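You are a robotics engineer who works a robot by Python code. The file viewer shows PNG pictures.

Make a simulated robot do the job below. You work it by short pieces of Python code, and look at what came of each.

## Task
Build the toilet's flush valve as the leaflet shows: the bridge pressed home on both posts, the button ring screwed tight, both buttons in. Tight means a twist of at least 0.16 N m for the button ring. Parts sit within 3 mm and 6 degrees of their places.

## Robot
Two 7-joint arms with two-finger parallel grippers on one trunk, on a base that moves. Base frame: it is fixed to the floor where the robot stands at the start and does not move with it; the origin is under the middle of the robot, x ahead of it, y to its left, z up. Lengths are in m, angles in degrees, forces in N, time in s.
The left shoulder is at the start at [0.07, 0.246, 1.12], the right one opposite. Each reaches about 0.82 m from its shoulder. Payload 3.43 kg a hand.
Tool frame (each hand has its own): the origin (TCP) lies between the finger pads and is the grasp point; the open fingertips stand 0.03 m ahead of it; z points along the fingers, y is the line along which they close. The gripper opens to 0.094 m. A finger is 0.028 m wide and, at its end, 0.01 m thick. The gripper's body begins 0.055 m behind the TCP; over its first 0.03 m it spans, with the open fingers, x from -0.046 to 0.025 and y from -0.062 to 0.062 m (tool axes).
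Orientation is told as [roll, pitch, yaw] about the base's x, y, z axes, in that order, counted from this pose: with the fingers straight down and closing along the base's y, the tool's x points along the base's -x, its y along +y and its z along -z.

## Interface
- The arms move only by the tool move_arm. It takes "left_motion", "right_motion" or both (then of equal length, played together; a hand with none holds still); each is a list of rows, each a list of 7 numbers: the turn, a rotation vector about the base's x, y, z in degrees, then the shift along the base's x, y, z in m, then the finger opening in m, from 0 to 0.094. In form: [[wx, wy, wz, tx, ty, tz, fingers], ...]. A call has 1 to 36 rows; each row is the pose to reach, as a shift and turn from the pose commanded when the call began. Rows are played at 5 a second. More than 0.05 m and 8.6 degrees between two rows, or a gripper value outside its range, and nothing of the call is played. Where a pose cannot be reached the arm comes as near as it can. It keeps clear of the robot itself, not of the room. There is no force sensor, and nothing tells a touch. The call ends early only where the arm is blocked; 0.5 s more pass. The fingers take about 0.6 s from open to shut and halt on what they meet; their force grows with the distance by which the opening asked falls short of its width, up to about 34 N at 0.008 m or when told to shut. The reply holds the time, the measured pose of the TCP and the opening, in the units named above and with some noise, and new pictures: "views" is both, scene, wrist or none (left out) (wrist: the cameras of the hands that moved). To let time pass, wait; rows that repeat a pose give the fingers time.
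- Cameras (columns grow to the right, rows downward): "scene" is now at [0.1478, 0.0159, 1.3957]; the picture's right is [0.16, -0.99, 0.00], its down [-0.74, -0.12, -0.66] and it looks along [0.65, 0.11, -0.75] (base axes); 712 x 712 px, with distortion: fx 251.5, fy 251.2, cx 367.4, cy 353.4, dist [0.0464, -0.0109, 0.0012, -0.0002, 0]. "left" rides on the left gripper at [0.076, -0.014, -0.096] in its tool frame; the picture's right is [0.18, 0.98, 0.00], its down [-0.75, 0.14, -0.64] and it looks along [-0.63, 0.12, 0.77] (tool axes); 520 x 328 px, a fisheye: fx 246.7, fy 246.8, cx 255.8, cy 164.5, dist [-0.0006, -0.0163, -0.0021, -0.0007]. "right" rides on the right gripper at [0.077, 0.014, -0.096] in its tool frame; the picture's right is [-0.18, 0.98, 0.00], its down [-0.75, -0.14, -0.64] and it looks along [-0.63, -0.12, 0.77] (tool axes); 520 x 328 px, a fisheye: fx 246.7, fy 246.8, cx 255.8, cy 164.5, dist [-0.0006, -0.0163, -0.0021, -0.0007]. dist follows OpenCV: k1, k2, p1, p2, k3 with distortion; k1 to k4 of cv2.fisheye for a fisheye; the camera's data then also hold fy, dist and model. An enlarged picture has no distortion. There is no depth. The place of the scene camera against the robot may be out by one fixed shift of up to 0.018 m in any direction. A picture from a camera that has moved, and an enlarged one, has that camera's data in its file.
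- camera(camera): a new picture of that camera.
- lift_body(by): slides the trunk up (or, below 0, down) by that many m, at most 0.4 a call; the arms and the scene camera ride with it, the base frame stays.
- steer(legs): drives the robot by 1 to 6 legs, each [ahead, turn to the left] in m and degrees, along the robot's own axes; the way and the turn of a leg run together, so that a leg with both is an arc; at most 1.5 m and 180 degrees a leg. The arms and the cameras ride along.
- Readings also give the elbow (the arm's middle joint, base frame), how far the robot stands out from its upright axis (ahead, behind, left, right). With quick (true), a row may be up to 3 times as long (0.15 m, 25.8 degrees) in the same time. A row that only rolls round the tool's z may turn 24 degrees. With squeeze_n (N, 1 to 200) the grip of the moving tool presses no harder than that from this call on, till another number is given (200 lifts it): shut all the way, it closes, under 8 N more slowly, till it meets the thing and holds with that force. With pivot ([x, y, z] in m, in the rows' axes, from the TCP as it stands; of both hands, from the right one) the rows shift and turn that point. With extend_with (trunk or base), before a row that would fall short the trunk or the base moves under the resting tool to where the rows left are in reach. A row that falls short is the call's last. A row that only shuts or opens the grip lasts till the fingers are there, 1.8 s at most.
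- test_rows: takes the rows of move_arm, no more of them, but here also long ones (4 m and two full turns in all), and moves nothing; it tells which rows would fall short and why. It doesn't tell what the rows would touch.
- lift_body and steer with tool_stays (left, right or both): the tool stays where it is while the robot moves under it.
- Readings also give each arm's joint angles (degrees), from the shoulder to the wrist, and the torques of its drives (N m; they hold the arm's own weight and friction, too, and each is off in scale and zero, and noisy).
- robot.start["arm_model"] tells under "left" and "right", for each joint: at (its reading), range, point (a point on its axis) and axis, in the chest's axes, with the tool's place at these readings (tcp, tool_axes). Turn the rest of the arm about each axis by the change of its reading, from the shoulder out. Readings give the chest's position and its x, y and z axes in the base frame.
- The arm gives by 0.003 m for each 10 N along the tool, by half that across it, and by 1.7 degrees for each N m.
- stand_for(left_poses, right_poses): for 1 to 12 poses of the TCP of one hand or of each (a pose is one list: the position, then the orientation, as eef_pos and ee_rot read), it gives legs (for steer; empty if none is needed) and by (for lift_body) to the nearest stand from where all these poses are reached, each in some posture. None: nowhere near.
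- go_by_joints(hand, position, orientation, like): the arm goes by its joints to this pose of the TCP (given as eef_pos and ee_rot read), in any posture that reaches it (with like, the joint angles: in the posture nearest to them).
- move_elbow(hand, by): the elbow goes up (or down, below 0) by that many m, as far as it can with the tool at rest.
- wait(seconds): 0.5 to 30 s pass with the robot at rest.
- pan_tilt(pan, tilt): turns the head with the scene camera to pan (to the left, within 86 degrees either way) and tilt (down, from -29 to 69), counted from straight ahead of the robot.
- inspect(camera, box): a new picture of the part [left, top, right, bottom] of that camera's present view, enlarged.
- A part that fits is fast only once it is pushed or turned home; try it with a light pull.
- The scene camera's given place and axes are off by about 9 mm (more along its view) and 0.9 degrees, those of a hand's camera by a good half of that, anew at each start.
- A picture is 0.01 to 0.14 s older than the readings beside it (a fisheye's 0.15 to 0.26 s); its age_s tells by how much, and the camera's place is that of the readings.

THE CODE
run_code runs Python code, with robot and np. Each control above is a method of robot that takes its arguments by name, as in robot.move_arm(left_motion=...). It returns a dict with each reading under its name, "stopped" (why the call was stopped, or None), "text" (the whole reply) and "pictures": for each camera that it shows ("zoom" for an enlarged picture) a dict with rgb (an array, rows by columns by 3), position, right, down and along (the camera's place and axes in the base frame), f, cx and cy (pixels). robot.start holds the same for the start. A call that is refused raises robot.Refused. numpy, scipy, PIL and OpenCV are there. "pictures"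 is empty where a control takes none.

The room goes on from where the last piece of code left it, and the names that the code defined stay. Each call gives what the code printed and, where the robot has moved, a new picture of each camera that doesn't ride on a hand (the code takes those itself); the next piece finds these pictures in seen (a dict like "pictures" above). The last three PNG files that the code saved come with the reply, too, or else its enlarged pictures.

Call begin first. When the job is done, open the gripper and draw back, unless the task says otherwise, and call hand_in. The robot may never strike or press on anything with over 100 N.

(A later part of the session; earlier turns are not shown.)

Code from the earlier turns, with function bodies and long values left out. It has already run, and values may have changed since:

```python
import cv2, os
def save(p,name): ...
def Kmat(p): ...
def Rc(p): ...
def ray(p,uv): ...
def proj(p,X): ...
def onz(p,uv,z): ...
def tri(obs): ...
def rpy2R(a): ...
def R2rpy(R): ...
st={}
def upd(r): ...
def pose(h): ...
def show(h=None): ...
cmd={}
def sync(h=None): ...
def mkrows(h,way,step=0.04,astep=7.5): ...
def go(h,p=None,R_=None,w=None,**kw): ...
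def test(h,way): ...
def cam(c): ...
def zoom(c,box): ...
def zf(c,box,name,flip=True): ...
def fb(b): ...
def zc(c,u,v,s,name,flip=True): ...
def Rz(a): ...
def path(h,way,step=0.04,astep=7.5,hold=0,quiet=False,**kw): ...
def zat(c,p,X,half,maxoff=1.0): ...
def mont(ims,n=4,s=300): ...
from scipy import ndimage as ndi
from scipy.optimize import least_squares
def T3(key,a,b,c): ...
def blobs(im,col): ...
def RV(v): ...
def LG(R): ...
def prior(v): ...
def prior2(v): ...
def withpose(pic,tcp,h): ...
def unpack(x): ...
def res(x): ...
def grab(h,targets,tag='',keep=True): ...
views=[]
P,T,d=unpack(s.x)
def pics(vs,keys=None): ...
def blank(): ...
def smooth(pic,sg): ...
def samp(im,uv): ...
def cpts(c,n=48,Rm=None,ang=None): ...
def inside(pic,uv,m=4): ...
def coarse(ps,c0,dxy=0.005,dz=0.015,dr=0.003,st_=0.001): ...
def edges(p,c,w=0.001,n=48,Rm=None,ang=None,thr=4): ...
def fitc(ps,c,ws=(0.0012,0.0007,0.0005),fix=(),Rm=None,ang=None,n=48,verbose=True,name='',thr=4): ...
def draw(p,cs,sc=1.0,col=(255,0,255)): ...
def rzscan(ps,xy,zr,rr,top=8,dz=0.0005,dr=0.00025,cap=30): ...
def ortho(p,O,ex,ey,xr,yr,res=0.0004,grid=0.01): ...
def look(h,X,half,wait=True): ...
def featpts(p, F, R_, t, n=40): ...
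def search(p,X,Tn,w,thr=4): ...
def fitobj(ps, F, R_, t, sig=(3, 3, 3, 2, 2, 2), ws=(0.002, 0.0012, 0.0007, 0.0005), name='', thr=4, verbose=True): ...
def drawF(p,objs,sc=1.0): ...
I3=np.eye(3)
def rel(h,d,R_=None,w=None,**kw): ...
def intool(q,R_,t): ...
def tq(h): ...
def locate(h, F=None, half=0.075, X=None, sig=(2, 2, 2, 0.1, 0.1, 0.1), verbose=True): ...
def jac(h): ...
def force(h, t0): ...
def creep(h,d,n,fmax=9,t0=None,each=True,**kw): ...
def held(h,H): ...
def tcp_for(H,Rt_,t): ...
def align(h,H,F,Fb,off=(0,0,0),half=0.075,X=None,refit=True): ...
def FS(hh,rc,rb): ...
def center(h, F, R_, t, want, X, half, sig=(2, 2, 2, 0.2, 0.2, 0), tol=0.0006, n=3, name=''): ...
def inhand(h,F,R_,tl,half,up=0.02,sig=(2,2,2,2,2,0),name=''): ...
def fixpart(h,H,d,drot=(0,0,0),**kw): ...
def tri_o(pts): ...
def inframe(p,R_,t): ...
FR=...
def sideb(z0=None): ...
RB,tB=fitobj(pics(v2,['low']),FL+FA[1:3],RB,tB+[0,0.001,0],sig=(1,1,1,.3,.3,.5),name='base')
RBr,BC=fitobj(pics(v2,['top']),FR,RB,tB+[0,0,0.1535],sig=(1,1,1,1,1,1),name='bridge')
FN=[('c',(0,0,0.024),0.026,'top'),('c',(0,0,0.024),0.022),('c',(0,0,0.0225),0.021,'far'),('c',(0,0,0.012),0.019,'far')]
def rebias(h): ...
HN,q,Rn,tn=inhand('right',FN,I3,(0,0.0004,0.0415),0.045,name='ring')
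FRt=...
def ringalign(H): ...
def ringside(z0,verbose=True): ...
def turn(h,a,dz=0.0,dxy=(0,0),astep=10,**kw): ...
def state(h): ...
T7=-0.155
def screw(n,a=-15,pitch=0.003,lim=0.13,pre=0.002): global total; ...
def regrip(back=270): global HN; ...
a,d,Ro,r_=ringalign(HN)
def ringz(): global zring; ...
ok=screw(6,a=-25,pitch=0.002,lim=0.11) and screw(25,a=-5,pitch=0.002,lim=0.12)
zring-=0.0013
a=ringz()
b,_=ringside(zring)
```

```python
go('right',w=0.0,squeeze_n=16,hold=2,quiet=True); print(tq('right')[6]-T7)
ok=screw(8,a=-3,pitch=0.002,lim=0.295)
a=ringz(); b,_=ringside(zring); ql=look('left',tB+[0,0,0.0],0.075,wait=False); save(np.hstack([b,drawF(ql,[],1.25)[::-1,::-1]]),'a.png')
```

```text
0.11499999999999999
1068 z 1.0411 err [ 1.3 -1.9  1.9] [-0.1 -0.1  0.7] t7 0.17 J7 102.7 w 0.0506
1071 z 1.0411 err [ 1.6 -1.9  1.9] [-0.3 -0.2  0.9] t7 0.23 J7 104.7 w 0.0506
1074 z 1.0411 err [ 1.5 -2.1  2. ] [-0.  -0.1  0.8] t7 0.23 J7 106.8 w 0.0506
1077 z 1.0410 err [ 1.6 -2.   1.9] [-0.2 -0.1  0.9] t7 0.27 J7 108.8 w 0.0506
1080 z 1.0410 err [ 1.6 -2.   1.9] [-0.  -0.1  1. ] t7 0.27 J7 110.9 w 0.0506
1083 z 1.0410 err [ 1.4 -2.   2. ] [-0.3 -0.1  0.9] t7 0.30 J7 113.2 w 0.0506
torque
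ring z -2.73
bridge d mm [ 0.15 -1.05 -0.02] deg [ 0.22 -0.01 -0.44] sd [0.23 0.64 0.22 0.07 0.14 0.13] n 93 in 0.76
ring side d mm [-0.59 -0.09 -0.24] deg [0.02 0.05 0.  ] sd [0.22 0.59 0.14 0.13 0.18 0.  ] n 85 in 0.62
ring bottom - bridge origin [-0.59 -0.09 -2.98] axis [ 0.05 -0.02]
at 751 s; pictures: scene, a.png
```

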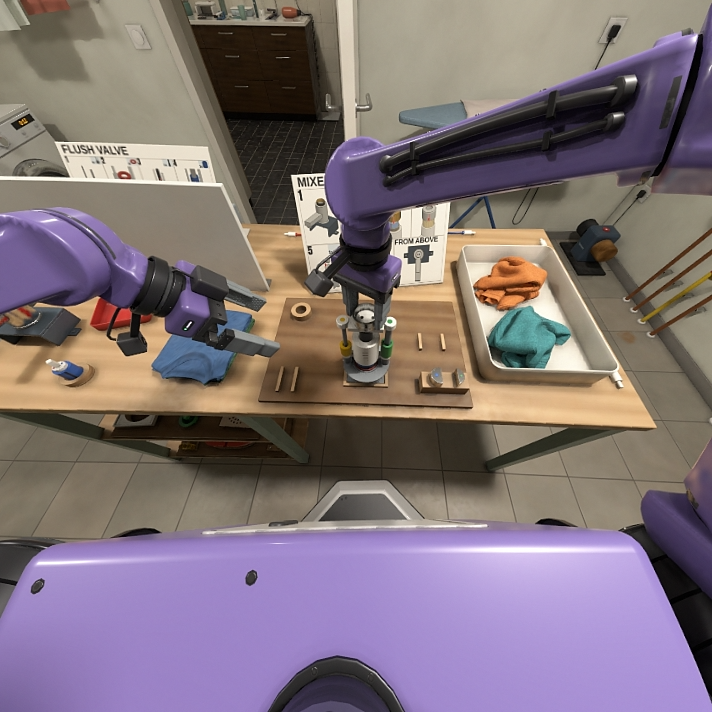

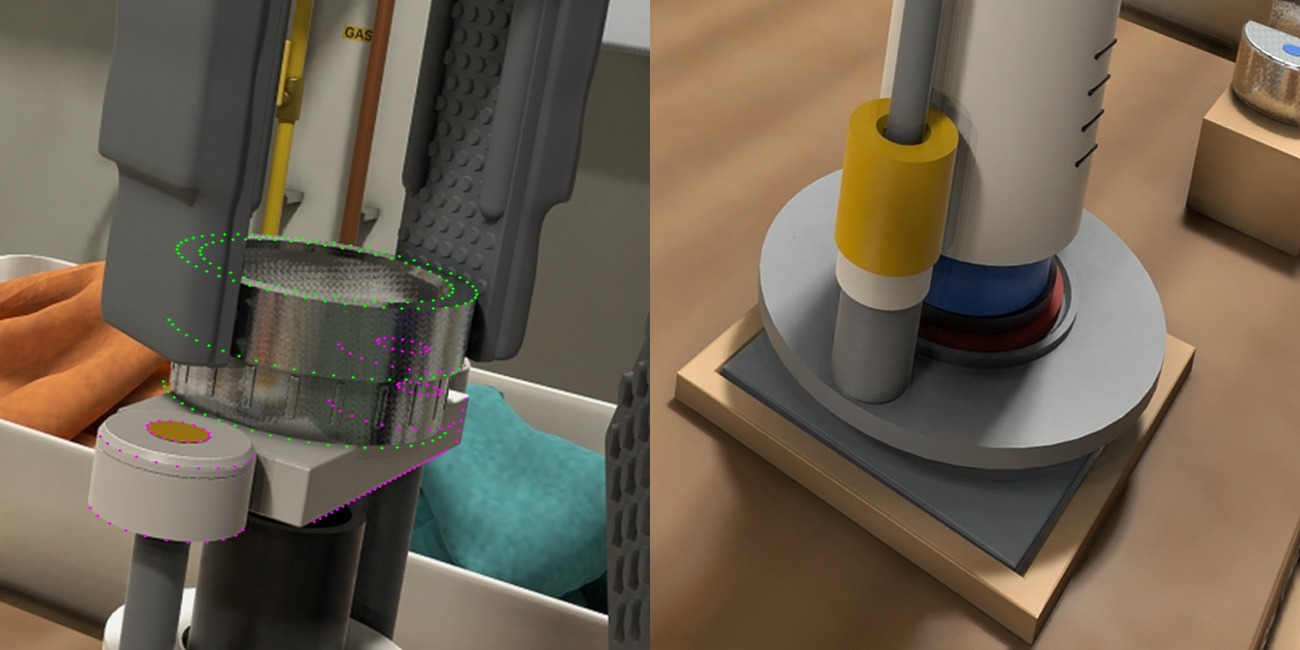

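```python
rel('right',[0,0,0.002],quiet=True); go('right',w=0.068,hold=2); rel('right',[0,0,0.05],step=0.012)
bp=pics(views,['buttons'])
ims=[ortho(p_,[0.557,-0.055,0.875],[0,-1,0],[1,0,0],(-0.05,0.05),(-0.026,0.026),res=0.00016,grid=0.005) for p_ in pics([views[2],views[8],views[23],views[25]],['buttons'])]
save(np.vstack([np.hstack(ims[:2]),np.hstack(ims[2:])]),'a.png')
go('right',[0.60,-0.05,1.10],[0,0,0],0.094)
go('right',[0.57,-0.056,0.95],[0,0,0])
q=look('right',[0.557,-0.056,0.87],0.05); save(drawF(q,[],1.6),'b.png')
```

```text
right at [0.6095 0.1265 1.0408] [0.3, 0.0, -33.1] w 0.0673 err mm [ 1.5 -1.9 -0.2] deg [ 0.3 -0.2 -0.1]
right at [0.6082 0.1283 1.0918] [0.3, 0.0, -33.1] w 0.0673 err mm [ 0.2 -0.1  0.8] deg [ 0.3 -0.2 -0.1]
right at [ 0.5998 -0.0487  1.0991] [-0.2, 0.1, -0.1] w 0.0941 err mm [-0.2  1.3 -0.9] deg [-0.2  0.1 -0.1]
right at [ 0.5683 -0.0579  0.9495] [-0.2, 0.1, -0.1] w 0.0941 err mm [-1.7 -1.9 -0.5] deg [-0.2  0.1 -0.1]
at 758 s; pictures: scene, a.png, b.png
```

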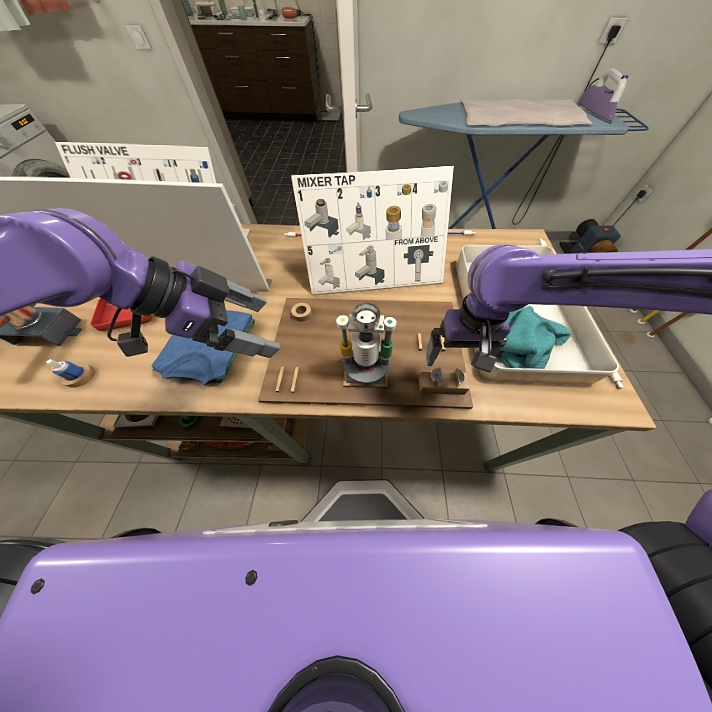

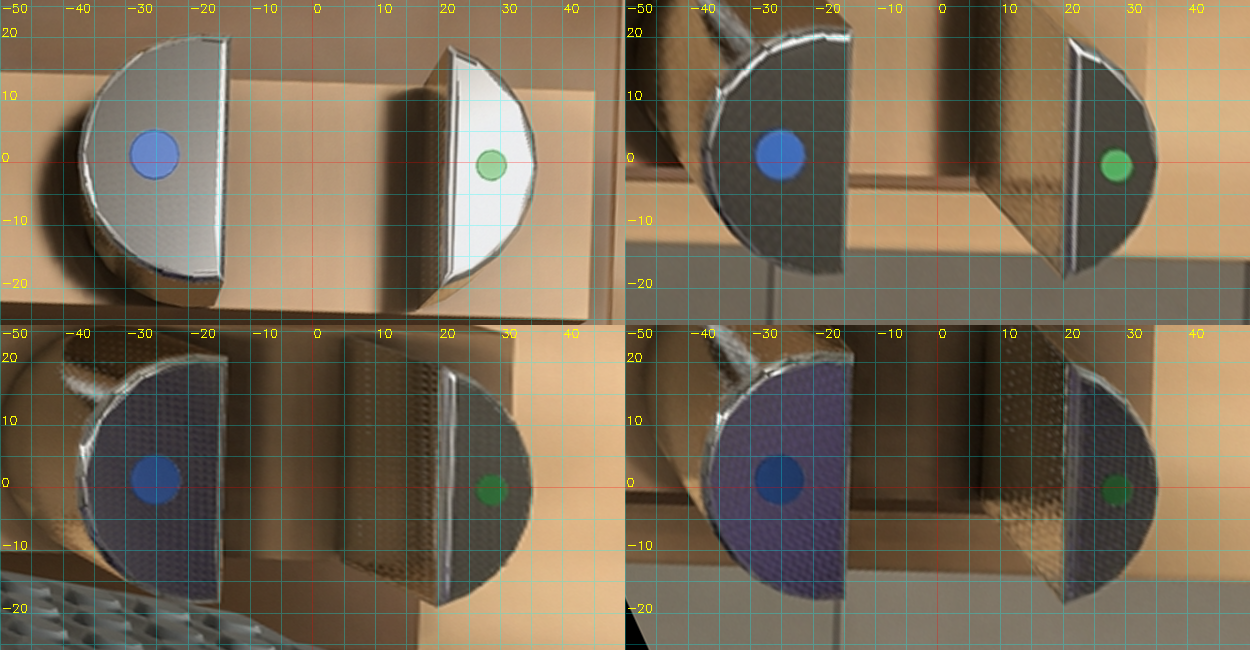

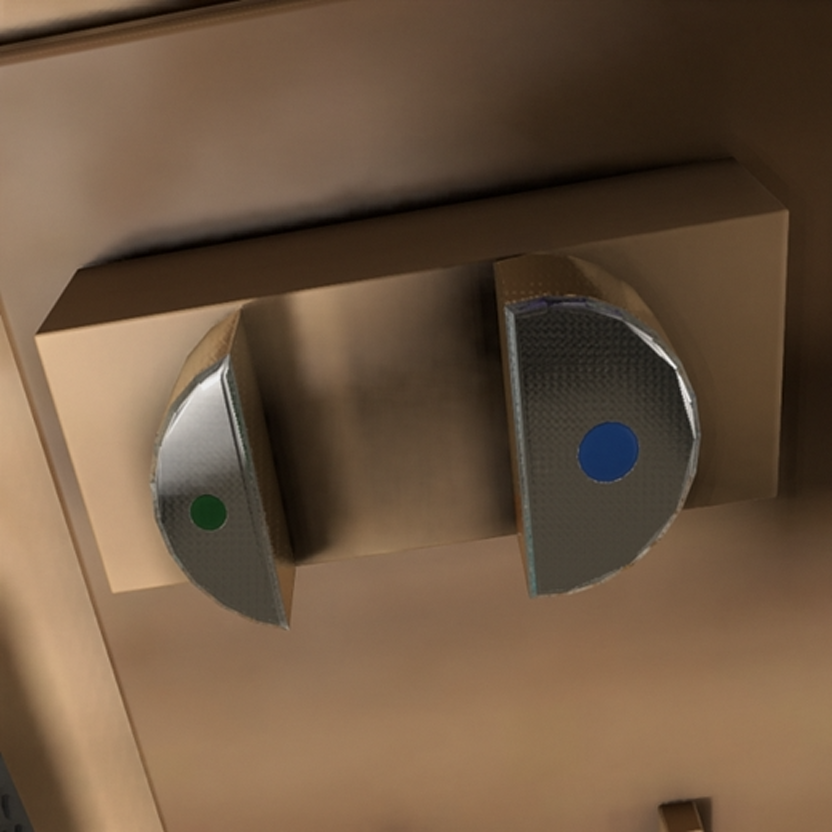

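```python
def arc(cy,r,a0,a1,z,n=8):
    a=np.radians(np.linspace(a0,a1,n+1)); Pn=np.c_[r*np.sin(a),cy+r*np.cos(a),z+0*a]; return [('l',tuple(Pn[i]),tuple(Pn[i+1])) for i in range(n)]
FUg=[('c',(0,0,0),0.0025)]; FUb=[('c',(0,0,0),0.004)]
UG=P['ug'].copy(); UB=P['ub'].copy()
print(fitc(bp,[*UG,0.0025],n=24),fitc(bp,[*UB,0.004],n=24))
k=520/832; print('block corners',[onz(q,(u*k,v*k),z_) for (u,v,z_) in [(80,269,0.816),(734,158,0.816)]],[ (z_,onz(q,(36*k,334*k),z_),onz(q,(789*k,210*k),z_)) for z_ in(0.85,0.855)])
def dotpos(h,X,col,zdot,half=0.025):
    q=look(h,X,half); best=None
    f=cv2.GaussianBlur(q['rgb'].astype(np.float32),(0,0),1.0); r,g,b=f[...,0],f[...,1],f[...,2]; s_=(g-np.maximum(r,b)) if col=='g' else (b-np.maximum(r,g))
    lab,n=ndi.label(s_>14)
    for i in range(1,n+1):
        ys,xs=np.nonzero(lab==i)
        if len(xs)<200: continue
        Xd=onz(q,(xs.mean(),ys.mean()),zdot); e=np.linalg.norm(Xd-X)
        if best is None or e<best[0]: best=(e,Xd)
    return q,best[1]
go('right',[UG[0],UG[1],0.935],[0,0,-1.7],0.030); go('right',[UG[0],UG[1],0.9115],step=0.008)
FUg2=FUg+[('l',(-0.0185,0.0072,-0.001),(0.0185,0.0072,-0.001))]
q,Xd=dotpos('right',UG,'g',UG[2]); print('dot rel TCP',(Xd-q['T'][0])*1e3,'T',q['T'][0])
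Ro,to=fitobj([q],FUg,Rz(-1.7),Xd,sig=(1,1,0.7,0,0,0),ws=(0.0006,0.0004),name='dot'); print((to-q['T'][0])*1e3)
save(drawF(q,[(FUg2,Ro,to)],1.2),'a.png')
```

```text
[556.6 -83.6 874.9   2.5] views 20 med 0.11 in 0.86
 [558.3 -29.7 875.    4. ] views 23 med 0.09 in 0.89
[ 0.5566 -0.0836  0.8749  0.0025] [ 0.5583 -0.0297  0.875   0.004 ]
block corners [array([ 0.5356, -0.1052,  0.816 ]), array([ 0.539 , -0.0014,  0.816 ])] [(0.85, array([ 0.5357, -0.1056,  0.85  ]), array([ 0.5392, -0.0009,  0.85  ])), (0.855, array([ 0.5345, -0.1042,  0.855 ]), array([ 0.538 , -0.0021,  0.855 ]))]
right at [ 0.5564 -0.0867  0.9345] [0.3, 0.0, -1.9] w 0.0658 err mm [-0.2 -3.1 -0.5] deg [ 0.3 -0.  -0.2]
right at [ 0.5565 -0.0861  0.9108] [0.3, 0.1, -1.9] w 0.0378 err mm [-0.1 -2.5 -0.7] deg [ 0.3  0.1 -0.2]
dot rel TCP [  0.0109   2.8918 -36.6537] T [ 0.5563 -0.0852  0.9116]
dot d mm [-0.02  0.02  0.03] deg [0. 0. 0.] sd [0.38 0.1  0.64 0.   0.   0.  ] n 16 in 1.0
[ -0.0096   2.911  -36.6194]
at 762 s; pictures: scene, a.png
```

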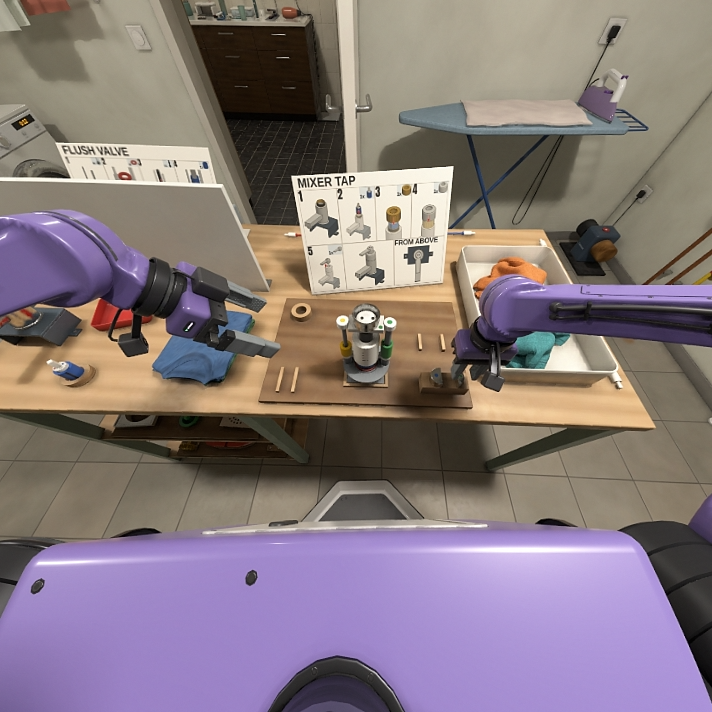

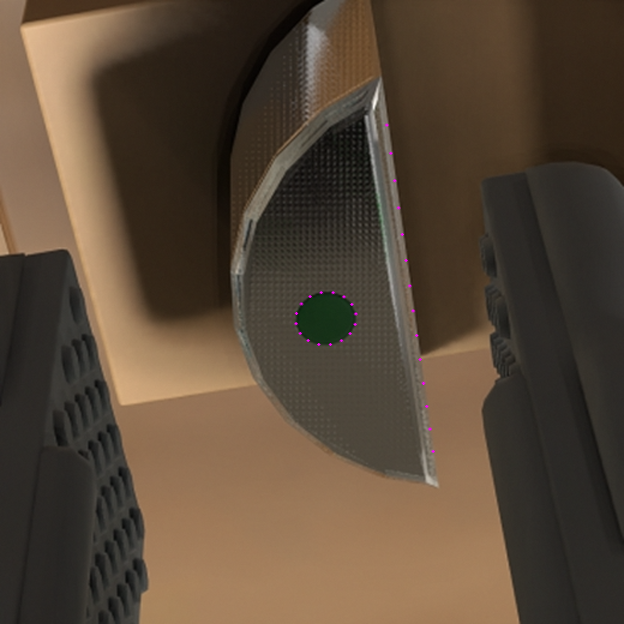

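```python
go('left',[0.56,0.30,1.07],[0,-38,-70])
rel('right',[0,0.0026,-0.0141],step=0.005,w=0.026,hold=1)
q,Xd=dotpos('right',UG,'g',UG[2]); dd=Xd-q['T'][0]; print('dot rel TCP',dd*1e3)
if abs(dd[1]-0.00035)>0.0005: 
    rel('right',[0,(dd[1]-0.00035)*0.8,0],quiet=True); q,Xd=dotpos('right',UG,'g',UG[2]); dd=Xd-q['T'][0]; print('dot rel TCP',dd*1e3)
go('right',w=0.0,squeeze_n=20,hold=3); t0=tq('right')
ok=creep('right',[0,0,0.004],9,fmax=6,t0=t0)
rel('right',[0,0,0.02],step=0.01)
ql=look('left',cmd['right'][0]+[0,0,-0.05],0.05); qs=zat('scene',cam('scene'),cmd['right'][0]+[0,0.012,-0.05],0.05)
save(np.hstack([drawF(ql,[],712/520)[::-1,::-1],qs['rgb']]),'a.png')
```

```text
left at [0.5609 0.2983 1.0702] [0.0, -38.2, -69.8] w 0.0941 err mm [ 0.9 -1.7  0.2] deg [-0.2 -0.1  0.2]
right at [ 0.5573 -0.0819  0.8961] [0.0, 0.1, -1.8] w 0.0261 err mm [ 0.7 -0.9 -1.3] deg [ 0.   0.1 -0.1]
dot rel TCP [ -0.6745  -0.8038 -21.8287]
dot rel TCP [  0.4414   0.1788 -21.9532]
right at [ 0.5564 -0.0836  0.898 ] [0.0, 0.1, -1.8] w 0.0138 err mm [-0.2 -1.7  0.6] deg [ 0.   0.1 -0.1]
 z 0.9014 err [-0.1 -3.2  0.7] F [-0.2 -0.4  1.4]
 z 0.9054 err [ 1.1 -2.7 -1.6] F [-0.1 -0.4 -0.1]
 z 0.9094 err [-1.1 -1.9 -1.4] F [-0.1 -0.2  0.8]
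 z 0.9134 err [ 0.4 -2.6 -1.6] F [-0.3 -0.3  1.7]
 z 0.9174 err [ 0.9 -2.5 -2.3] F [-0.2 -0.5  0.9]
 z 0.9214 err [ 0.5 -1.9 -1.5] F [ 0.1 -0.   0.8]
 z 0.9254 err [-1.1 -2.4 -0.2] F [-0.2 -0.3  1.1]
 z 0.9294 err [ 0.1 -1.  -0.6] F [-0.1 -0.3  1.2]
 z 0.9334 err [-0.3 -2.7 -0.8] F [ 0.  -0.3  1.2]
right at [ 0.556  -0.0826  0.9529] [0.0, 0.1, -1.8] w 0.0139 err mm [-0.6 -0.7 -0.5] deg [ 0.   0.1 -0.1]
at 775 s; pictures: scene, a.png
```

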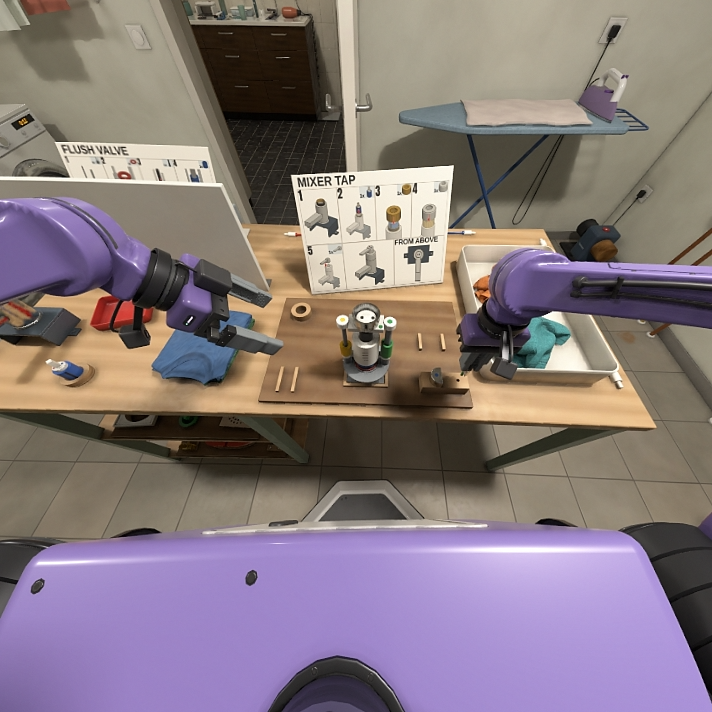

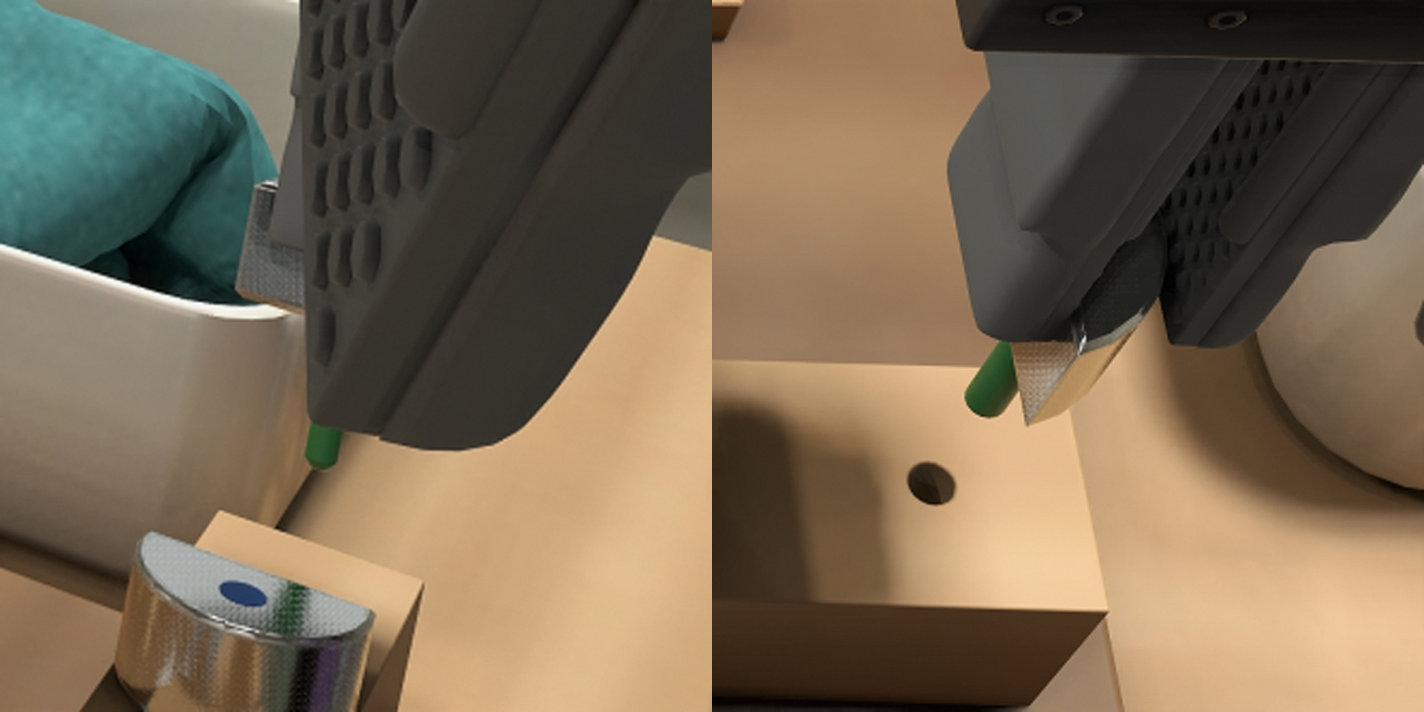

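```python
go('left',[0.585,0.27,1.11],[0,-33,-82])
go('right',[0.57,-0.05,1.13],step=0.03)
q=look('right',BC+[0,0,0.015],0.07); 
HGp=BC+RBr@[0,-0.0125,0.0088]
go('right',[HGp[0],HGp[1]-0.0003,1.125],[0,0,-2.0],step=0.03); go('right',[HGp[0],HGp[1]-0.0003,1.108],step=0.006)
FV=FR[3:]+FR[1:3]+[('c',(0,0,0.0212),0.026,'top'),('c',(0,0,0.0212),0.022)]
q=look('right',BC+[0,0,0.02],0.065); Rb,tb=fitobj([q],FV,RBr,BC,sig=(1.5,1.5,1.5,.15,.15,.5),name='valve (right)')
ql=look('left',BC+[0,0,0.035],0.06); Rb2,tb2=fitobj([ql],FV,RBr,BC,sig=(1.5,1.5,1.5,.15,.15,.5),name='valve (left)')
qs=zat('scene',cam('scene'),BC+[0,0.016,0.04],0.06)
save(np.hstack([drawF(q,[(FV,Rb,tb)],1.25),drawF(ql,[(FV,Rb2,tb2)],1.25)[::-1,::-1]]),'a.png'); save(qs,'b.png')
```

```text
left at [0.5851 0.2708 1.1095] [-0.1, -33.0, -82.1] w 0.0941 err mm [ 0.1  0.8 -0.5] deg [-0.   0.1 -0.2]
right at [ 0.5695 -0.0509  1.1296] [0.0, 0.1, -1.8] w 0.0139 err mm [-0.5 -0.9 -0.4] deg [ 0.   0.1 -0.1]
right at [0.6069 0.1157 1.1235] [0.0, 0.1, -1.9] w 0.0139 err mm [-0.3  1.5 -1.5] deg [0.  0.1 0.1]
right at [0.6068 0.1138 1.1078] [0.0, 0.1, -1.8] w 0.0139 err mm [-0.4 -0.4 -0.2] deg [0.  0.1 0.2]
valve (right) d mm [0.45 0.1  0.16] deg [ 0.04  0.04 -0.94] sd [0.09 0.04 0.2  0.1  0.11 0.08] n 169 in 0.86
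valve (left) d mm [ 0.56 -1.13 -0.43] deg [ 0.08  0.02 -0.92] sd [0.1  0.4  0.19 0.08 0.1  0.12] n 174 in 0.78
at 783 s; pictures: scene, a.png, b.png
```

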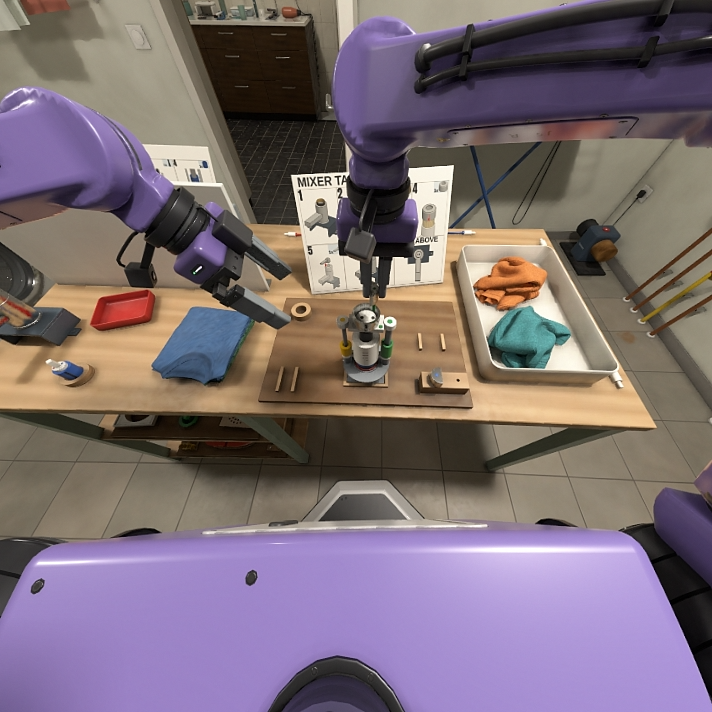

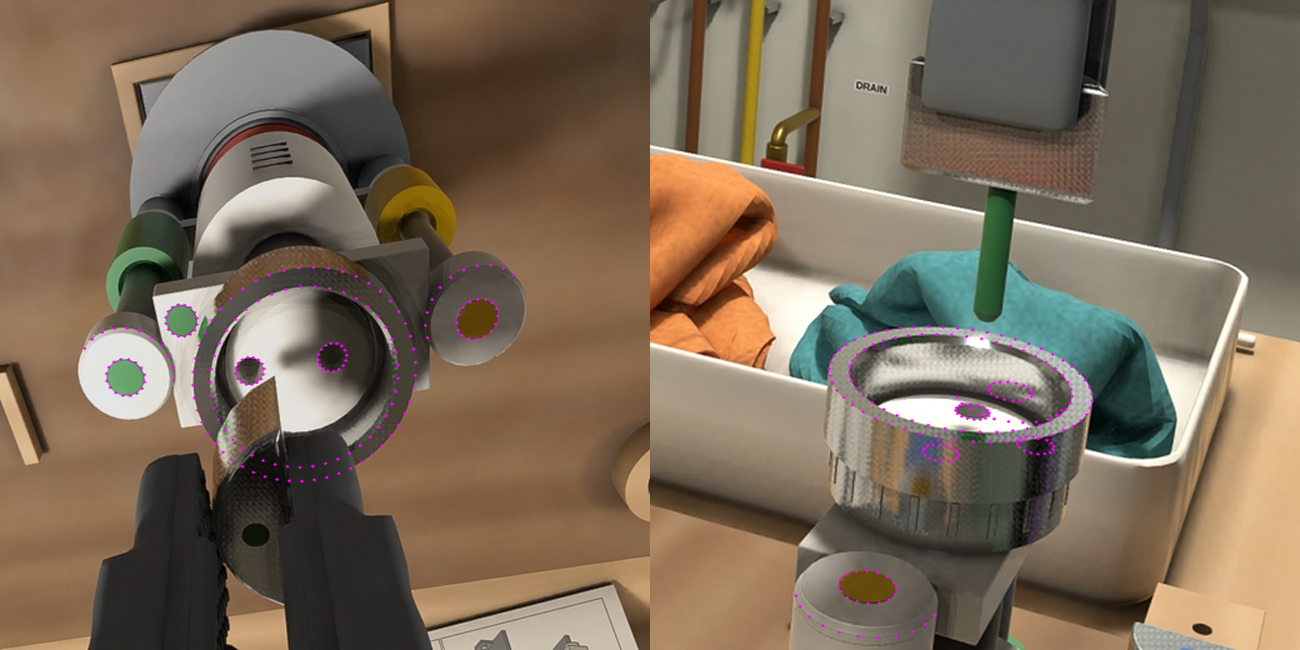

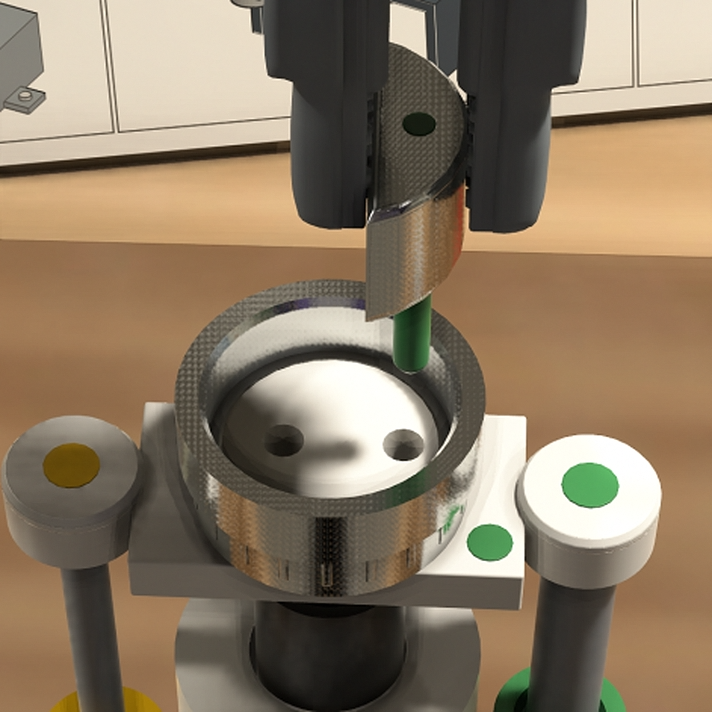

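```python
RBr,BC=Rb,(tb+tb2)/2+[0,0.0004,0]
pl_=np.array([(0,-0.045,0),(0,0.045,0),(-0.011,-0.028,-0.003),(0,-0.0125,0.0088),(0,0.008,0.0088)]); pu=np.array([(590,484),(71,465),(490,543),(403,444),(284,440)])
so=least_squares(lambda x:np.r_[(proj(qs,pl_@(RV(x[3:])@RBr).T+BC+x[:3])-pu).ravel(),x[3:]/0.015],np.zeros(6),x_scale=1e-3); print(so.x,np.abs(so.fun[:10]).max())
SR,St=fitobj([qs],FV,RV(so.x[3:])@RBr,BC+so.x[:3],sig=(2,2,2,.7,.7,.5),name='scene')
# the valve's vertical is known: add the posts to pin the tilt
FVP=FV+[('s',(0,0.045),-0.08,-0.02,0.0045),('s',(0,-0.045),-0.065,-0.02,0.007)]
SR,St=fitobj([qs],FVP,SR,St,sig=(2,2,2,.7,.7,.5),name='scene'); print(np.degrees(LG(SR@RBr.T)),St-BC)
def stem(hole,ztip,extra=0.02):
    global SR,St
    ql=look('left',BC+[0,0,0.035],0.06); Rb2,tb2=fitobj([ql],FV,RBr,BC,sig=(1.5,1.5,1.5,.15,.15,.5),verbose=False)
    qs=zat('scene',cam('scene'),St+[0,0,0.02],0.06); SR,St=fitobj([qs],FVP,SR,St,sig=(2,2,2,.1,.1,.3),ws=(0.003,0.002,0.001,0.0006),verbose=False)
    A,B=inframe(ql,Rb2,tb2),inframe(qs,SR,St)
    Fs=[('s',(0,0),0.002,extra,0.003)]
    Ro,to=fitobj([A,B],Fs,I3,[hole[0],hole[1],ztip],sig=(2,2,0.01,1,0.3,0) if False else (2,2,0.01,0.3,1,0),ws=(0.0025,0.0015,0.0008,0.0005),name='stem')
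    print('stem tip - hole (valve axes) mm',np.round((to[:2]-np.array(hole[:2]))*1e3,2))
    return np.hstack([drawF(A,[(Fs,Ro,to),(FV,I3,np.zeros(3))],712/520)[::-1,::-1],drawF(B,[(Fs,Ro,to),(FV,I3,np.zeros(3))],1.0)]),RBr@np.r_[np.array(hole[:2])-to[:2],0],A,B
A,B=inframe(ql,Rb2,tb2),inframe(qs,SR,St); k=520/650
tip=tri([(A,(519.5-(987-650)*k,519.5-319*k)),(B,(410,366))]); print('tip',tip)
im,d,A,B=stem((0,-0.0125),tip[0][2],0.02); save(im,'a.png')
```

```text
[-0.0019  0.0201  0.0109  0.     -0.001   0.0132] 0.9909552524147784
scene d mm [ 0.39  0.06 -0.59] deg [ 0.21 -0.05  0.21] sd [0.3  0.04 0.35 0.14 0.13 0.14] n 179 in 0.94
scene d mm [-0.03  0.    0.03] deg [0.01 0.02 0.02] sd [0.23 0.03 0.27 0.05 0.12 0.09] n 237 in 0.92
[ 0.218  -0.0845  0.9874] [-0.0015  0.0202  0.0103]
tip (array([-0.0004, -0.0132,  0.0295]), array([0.0648, 0.0648]))
stem d mm [-0.25 -0.75 -0.  ] deg [ 0.01 -0.01  0.  ] sd [0.18 0.12 0.01 0.29 0.7  0.  ] n 21 in 0.95
stem tip - hole (valve axes) mm [-0.25 -0.75]
at 784 s; pictures: scene, a.png
```

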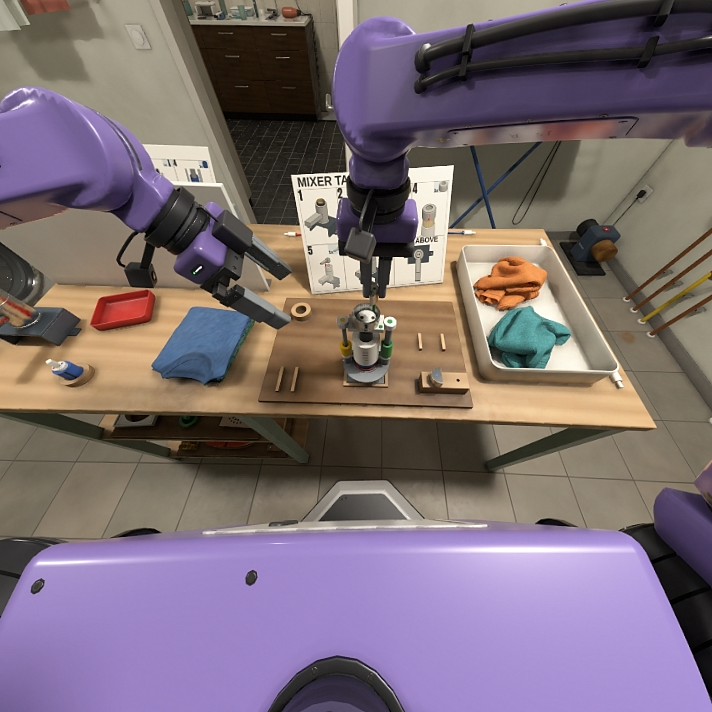

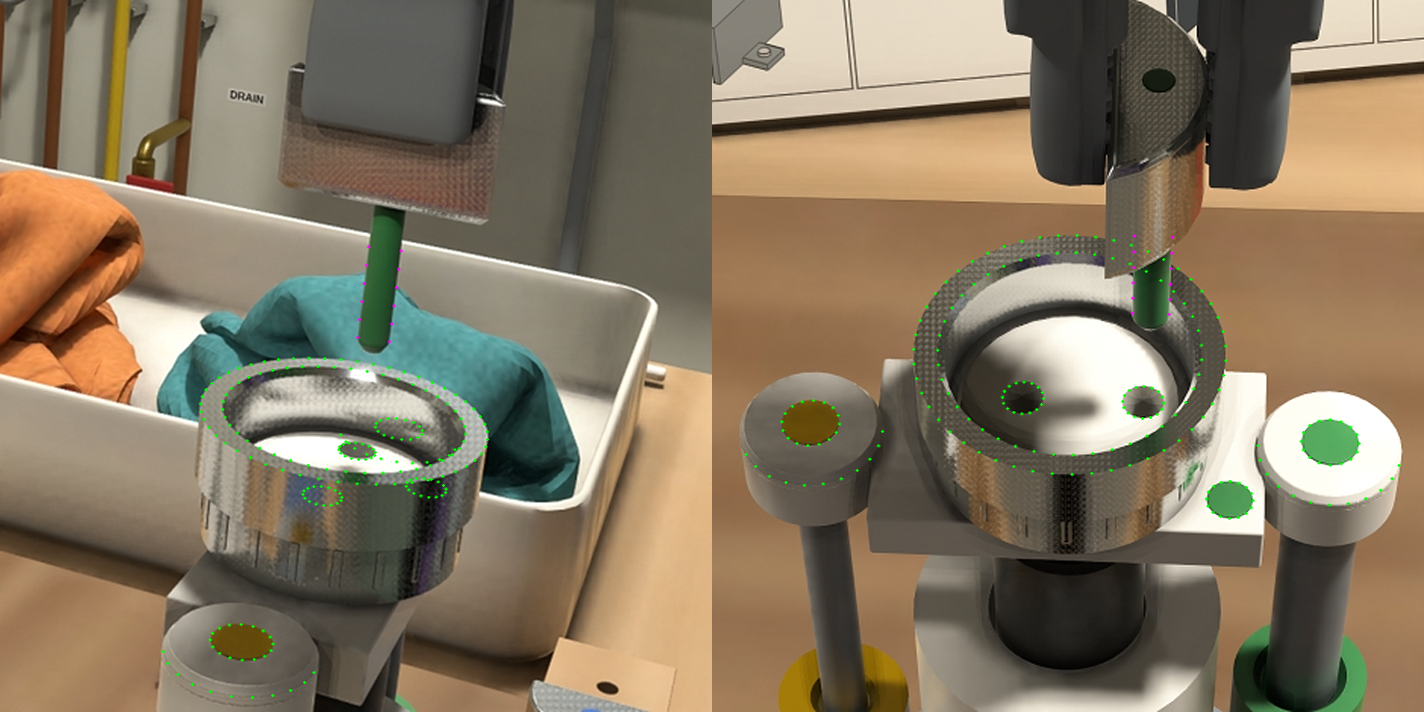

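```python
rel('right',d+[0,0,-0.0165],Rz(-0.7)@cmd['right'][1],step=0.006,quiet=True); zt=tip[0][2]-0.0165
im,d,A,B=stem((0,-0.0125),zt+0.004,0.016)
if np.linalg.norm(d)>0.0004:
    rel('right',d*0.8,quiet=True); im,d,A,B=stem((0,-0.0125),zt+0.004,0.016)
t0=tq('right'); z0=cmd['right'][0][2]
ok=creep('right',[0,0,-0.0015],6,fmax=3.5,t0=t0)
im,d,A,B=stem((0,-0.0125),0.014,0.012); save(im,'a.png')
```

```text
stem d mm [ 0.32 -0.56 -0.  ] deg [0.02 0.02 0.  ] sd [0.14 0.1  0.01 0.29 0.74 0.  ] n 23 in 0.87
stem tip - hole (valve axes) mm [ 0.32 -0.56]
stem d mm [0.33 0.59 0.  ] deg [0.05 0.08 0.  ] sd [0.16 0.11 0.01 0.29 0.77 0.  ] n 23 in 0.87
stem tip - hole (valve axes) mm [0.33 0.59]
 z 1.0900 err [ 1.  -1.9 -0.9] F [ 0.4  0.3 -0.8]
 z 1.0885 err [ 0.8 -2.1 -1.9] F [ 0.5  0.5 -1.2]
 z 1.0870 err [ 0.7 -1.8  0.8] F [ 0.4  0.5 -1.4]
 z 1.0855 err [ 0.1 -1.1 -0.9] F [ 0.3  0.6 -1.1]
 z 1.0840 err [ 0.4 -1.3 -0.3] F [ 0.3  0.5 -1. ]
 z 1.0825 err [ 0.8 -1.8 -1.6] F [ 0.2  0.7 -0.6]
stem d mm [-0.06 -0.55  0.  ] deg [0.01 0.11 0.  ] sd [0.14 0.12 0.01 0.29 0.82 0.  ] n 20 in 0.75
stem tip - hole (valve axes) mm [-0.06 -0.55]
at 791 s; pictures: scene, a.png
```

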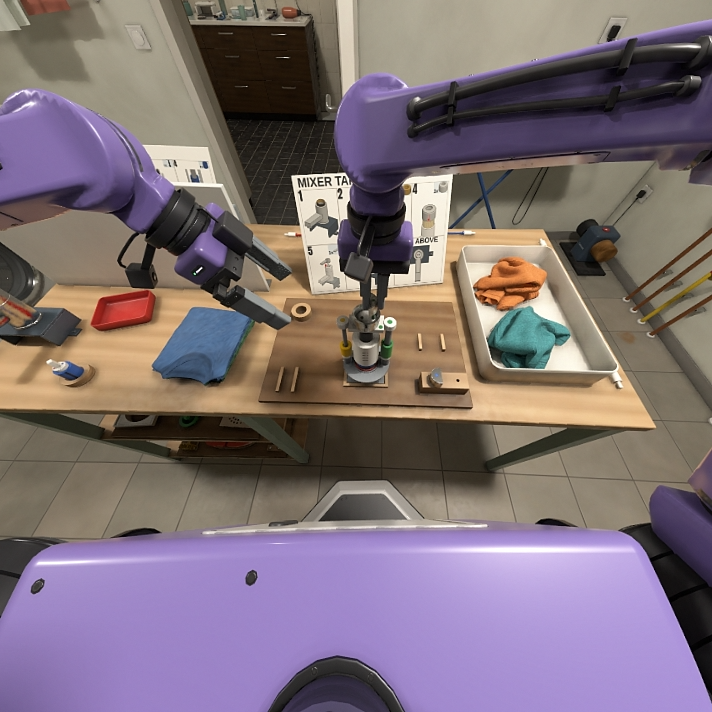

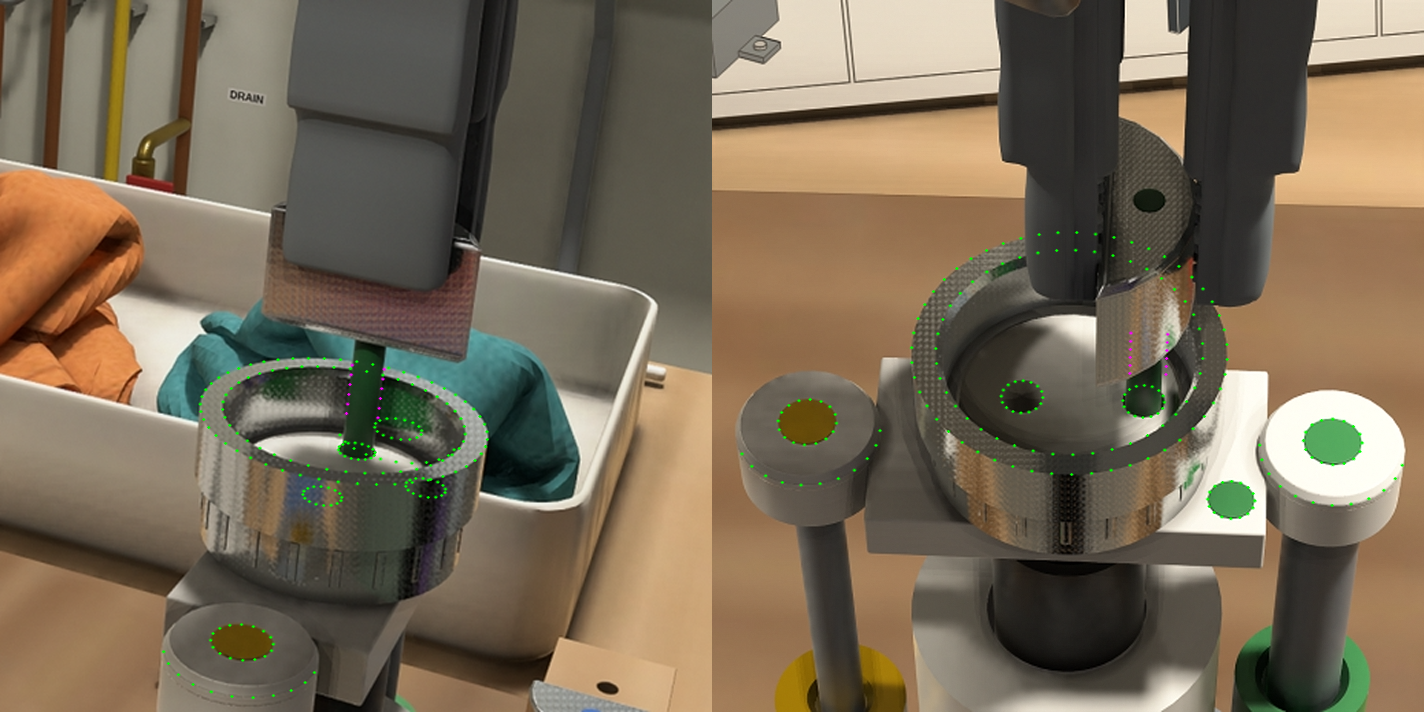

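```python
ok=creep('right',[0,0.00003,-0.002],9,fmax=4.5,t0=t0) and creep('right',[0,0,-0.001],12,fmax=5,t0=t0)
ql=look('left',BC+[0,0,0.01],0.055); qs=zat('scene',cam('scene'),St+[0,0,0.01],0.06)
save(np.hstack([drawF(ql,[],712/520)[::-1,::-1],qs['rgb']]),'a.png')
```

```text
z 1.0805 err [ 1.  -2.2 -0.2] F [ 0.2  0.6 -1.3]
 z 1.0785 err [-0.2 -1.8  1.4] F [ 0.1  0.5 -1.4]
 z 1.0765 err [ 0.1 -0.5 -0.8] F [ 0.1  0.3 -0.8]
 z 1.0745 err [-0.3 -1.6  0.8] F [ 0.3  0.6 -1.2]
 z 1.0725 err [-0.7 -1.7 -0.5] F [ 0.1  0.5 -0.8]
 z 1.0705 err [ 0. -2. -1.] F [ 0.1  0.3 -0.1]
 z 1.0685 err [ 1.9 -2.1 -1. ] F [ 0.1  0.5 -1.1]
 z 1.0665 err [ 0.6 -0.5  0.6] F [ 0.2  0.4 -1. ]
 z 1.0645 err [-0.2 -0.9  0.1] F [ 0.   0.6 -1. ]
 z 1.0635 err [ 1.4 -0.7  0.3] F [-0.1  0.5 -1. ]
 z 1.0625 err [ 0.3 -2.9 -0.6] F [-0.1  0.  -0.7]
 z 1.0615 err [ 0.  -1.7 -1.3] F [ 0.   0.4 -1.1]
 z 1.0605 err [ 0.1 -0.2  0.2] F [-0.3  0.  -0.1]
 z 1.0595 err [ 0.5 -0.6  1.3] F [-0.2 -0.1  0.2]
 z 1.0585 err [-0.2 -2.7  0. ] F [-0.3  0.1 -0.1]
 z 1.0575 err [ 0.3 -2.8 -0.3] F [ 0.1  0.5 -1.2]
 z 1.0565 err [ 0.3 -2.8  0.6] F [ 0.5  1.  -3.1]
 z 1.0555 err [ 0.3 -2.8  1.6] F [ 0.3  1.2 -5.2]
 contact
at 802 s; pictures: scene, a.png
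```

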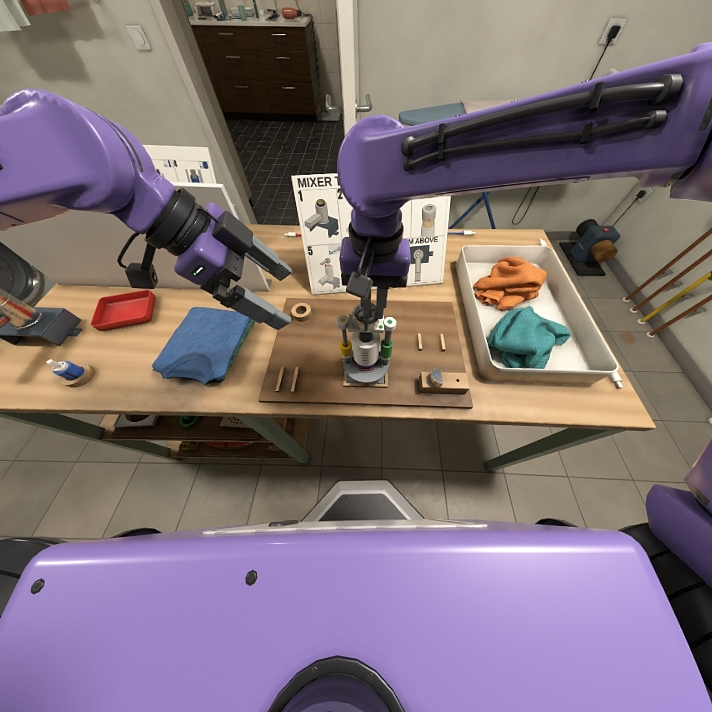

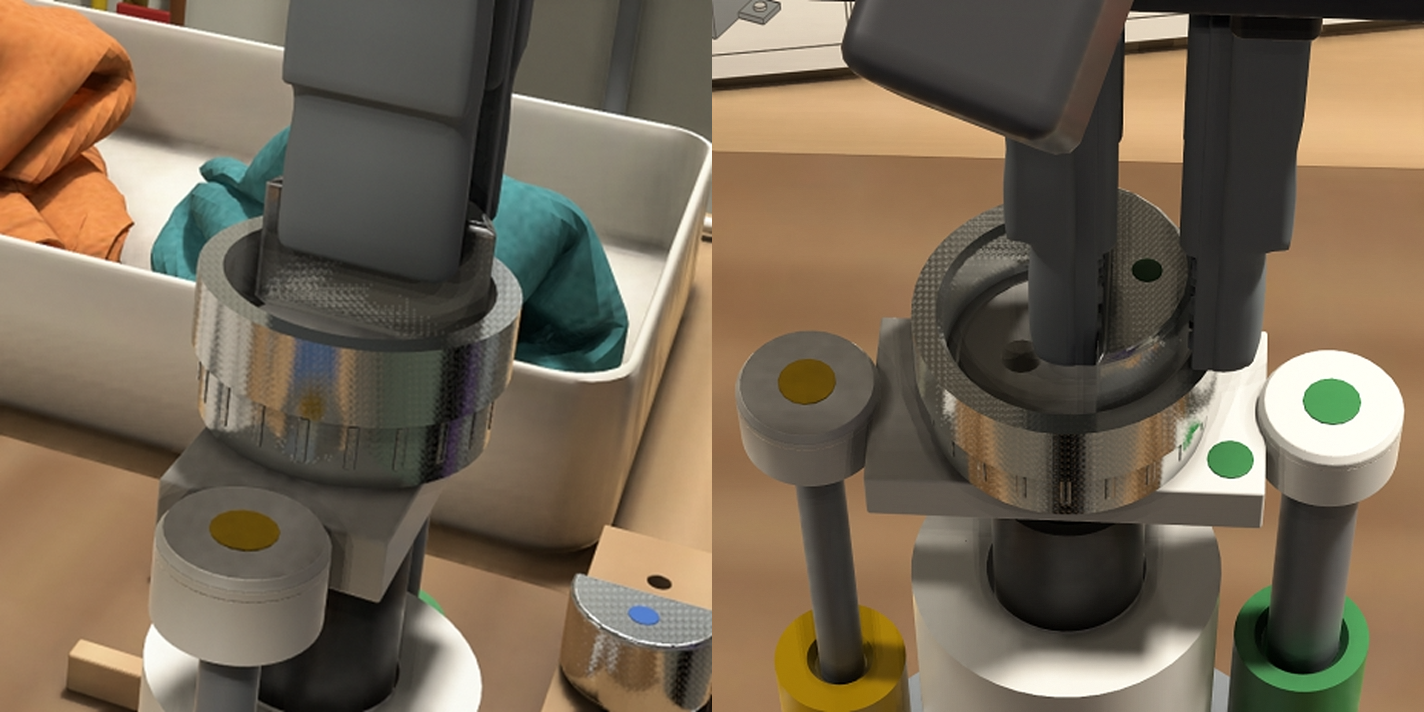

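```python
rel('right',[0,0,0.002],quiet=True); go('right',w=0.026,hold=3); rel('right',[0,0,0.045],step=0.01)
go('right',[0.575,-0.04,1.10],[0,0,-1.7],0.036,step=0.03); go('right',[UB[0],UB[1],0.95],step=0.03); go('right',[UB[0],UB[1]+0.0015,0.912],step=0.01)
q,Xd=dotpos('right',UB,'b',UB[2]); dd=Xd-q['T'][0]; print('dot rel TCP',dd*1e3)
rel('right',[dd[0]*0.7,dd[1]-0.0001,dd[2]+0.0240],step=0.005,hold=1)
for i in range(2):
    q,Xd=dotpos('right',UB,'b',UB[2]); dd=Xd-q['T'][0]; print('dot rel TCP',dd*1e3)
    if abs(dd[1]-0.0001)<0.0005: break
    rel('right',[0,(dd[1]-0.0001)*0.7,0],quiet=True)
save(drawF(q,[],1.2),'a.png')
```

```text
right at [0.607  0.1141 1.0575] [0.0, 0.2, -2.9] w 0.0261 err mm [-0.3 -1.6  0. ] deg [ 0.   0.2 -0.2]
right at [0.6072 0.1149 1.102 ] [0.1, 0.2, -2.9] w 0.0261 err mm [-0.1 -0.8 -0.5] deg [ 0.1  0.2 -0.2]
right at [ 0.5747 -0.0412  1.0969] [0.0, -0.1, -1.8] w 0.036 err mm [-0.3 -1.2 -3.1] deg [-0.  -0.1 -0.1]
right at [ 0.5589 -0.0316  0.9491] [-0.1, -0.1, -1.8] w 0.036 err mm [ 0.6 -1.9 -0.9] deg [-0.1 -0.1 -0.1]
right at [ 0.561  -0.0282  0.9128] [-0.1, -0.1, -1.8] w 0.036 err mm [ 2.7 -0.   0.8] deg [-0.1 -0.1 -0.1]
dot rel TCP [ -0.8929  -0.1661 -37.6323]
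right at [ 0.5581 -0.03    0.899 ] [-0.1, -0.1, -1.8] w 0.036 err mm [ 0.4 -1.6  0.6] deg [-0.1 -0.1 -0.1]
dot rel TCP [  0.1069   0.8899 -23.2523]
dot rel TCP [  0.8853   0.2694 -23.3711]
at 814 s; pictures: scene, a.png
```

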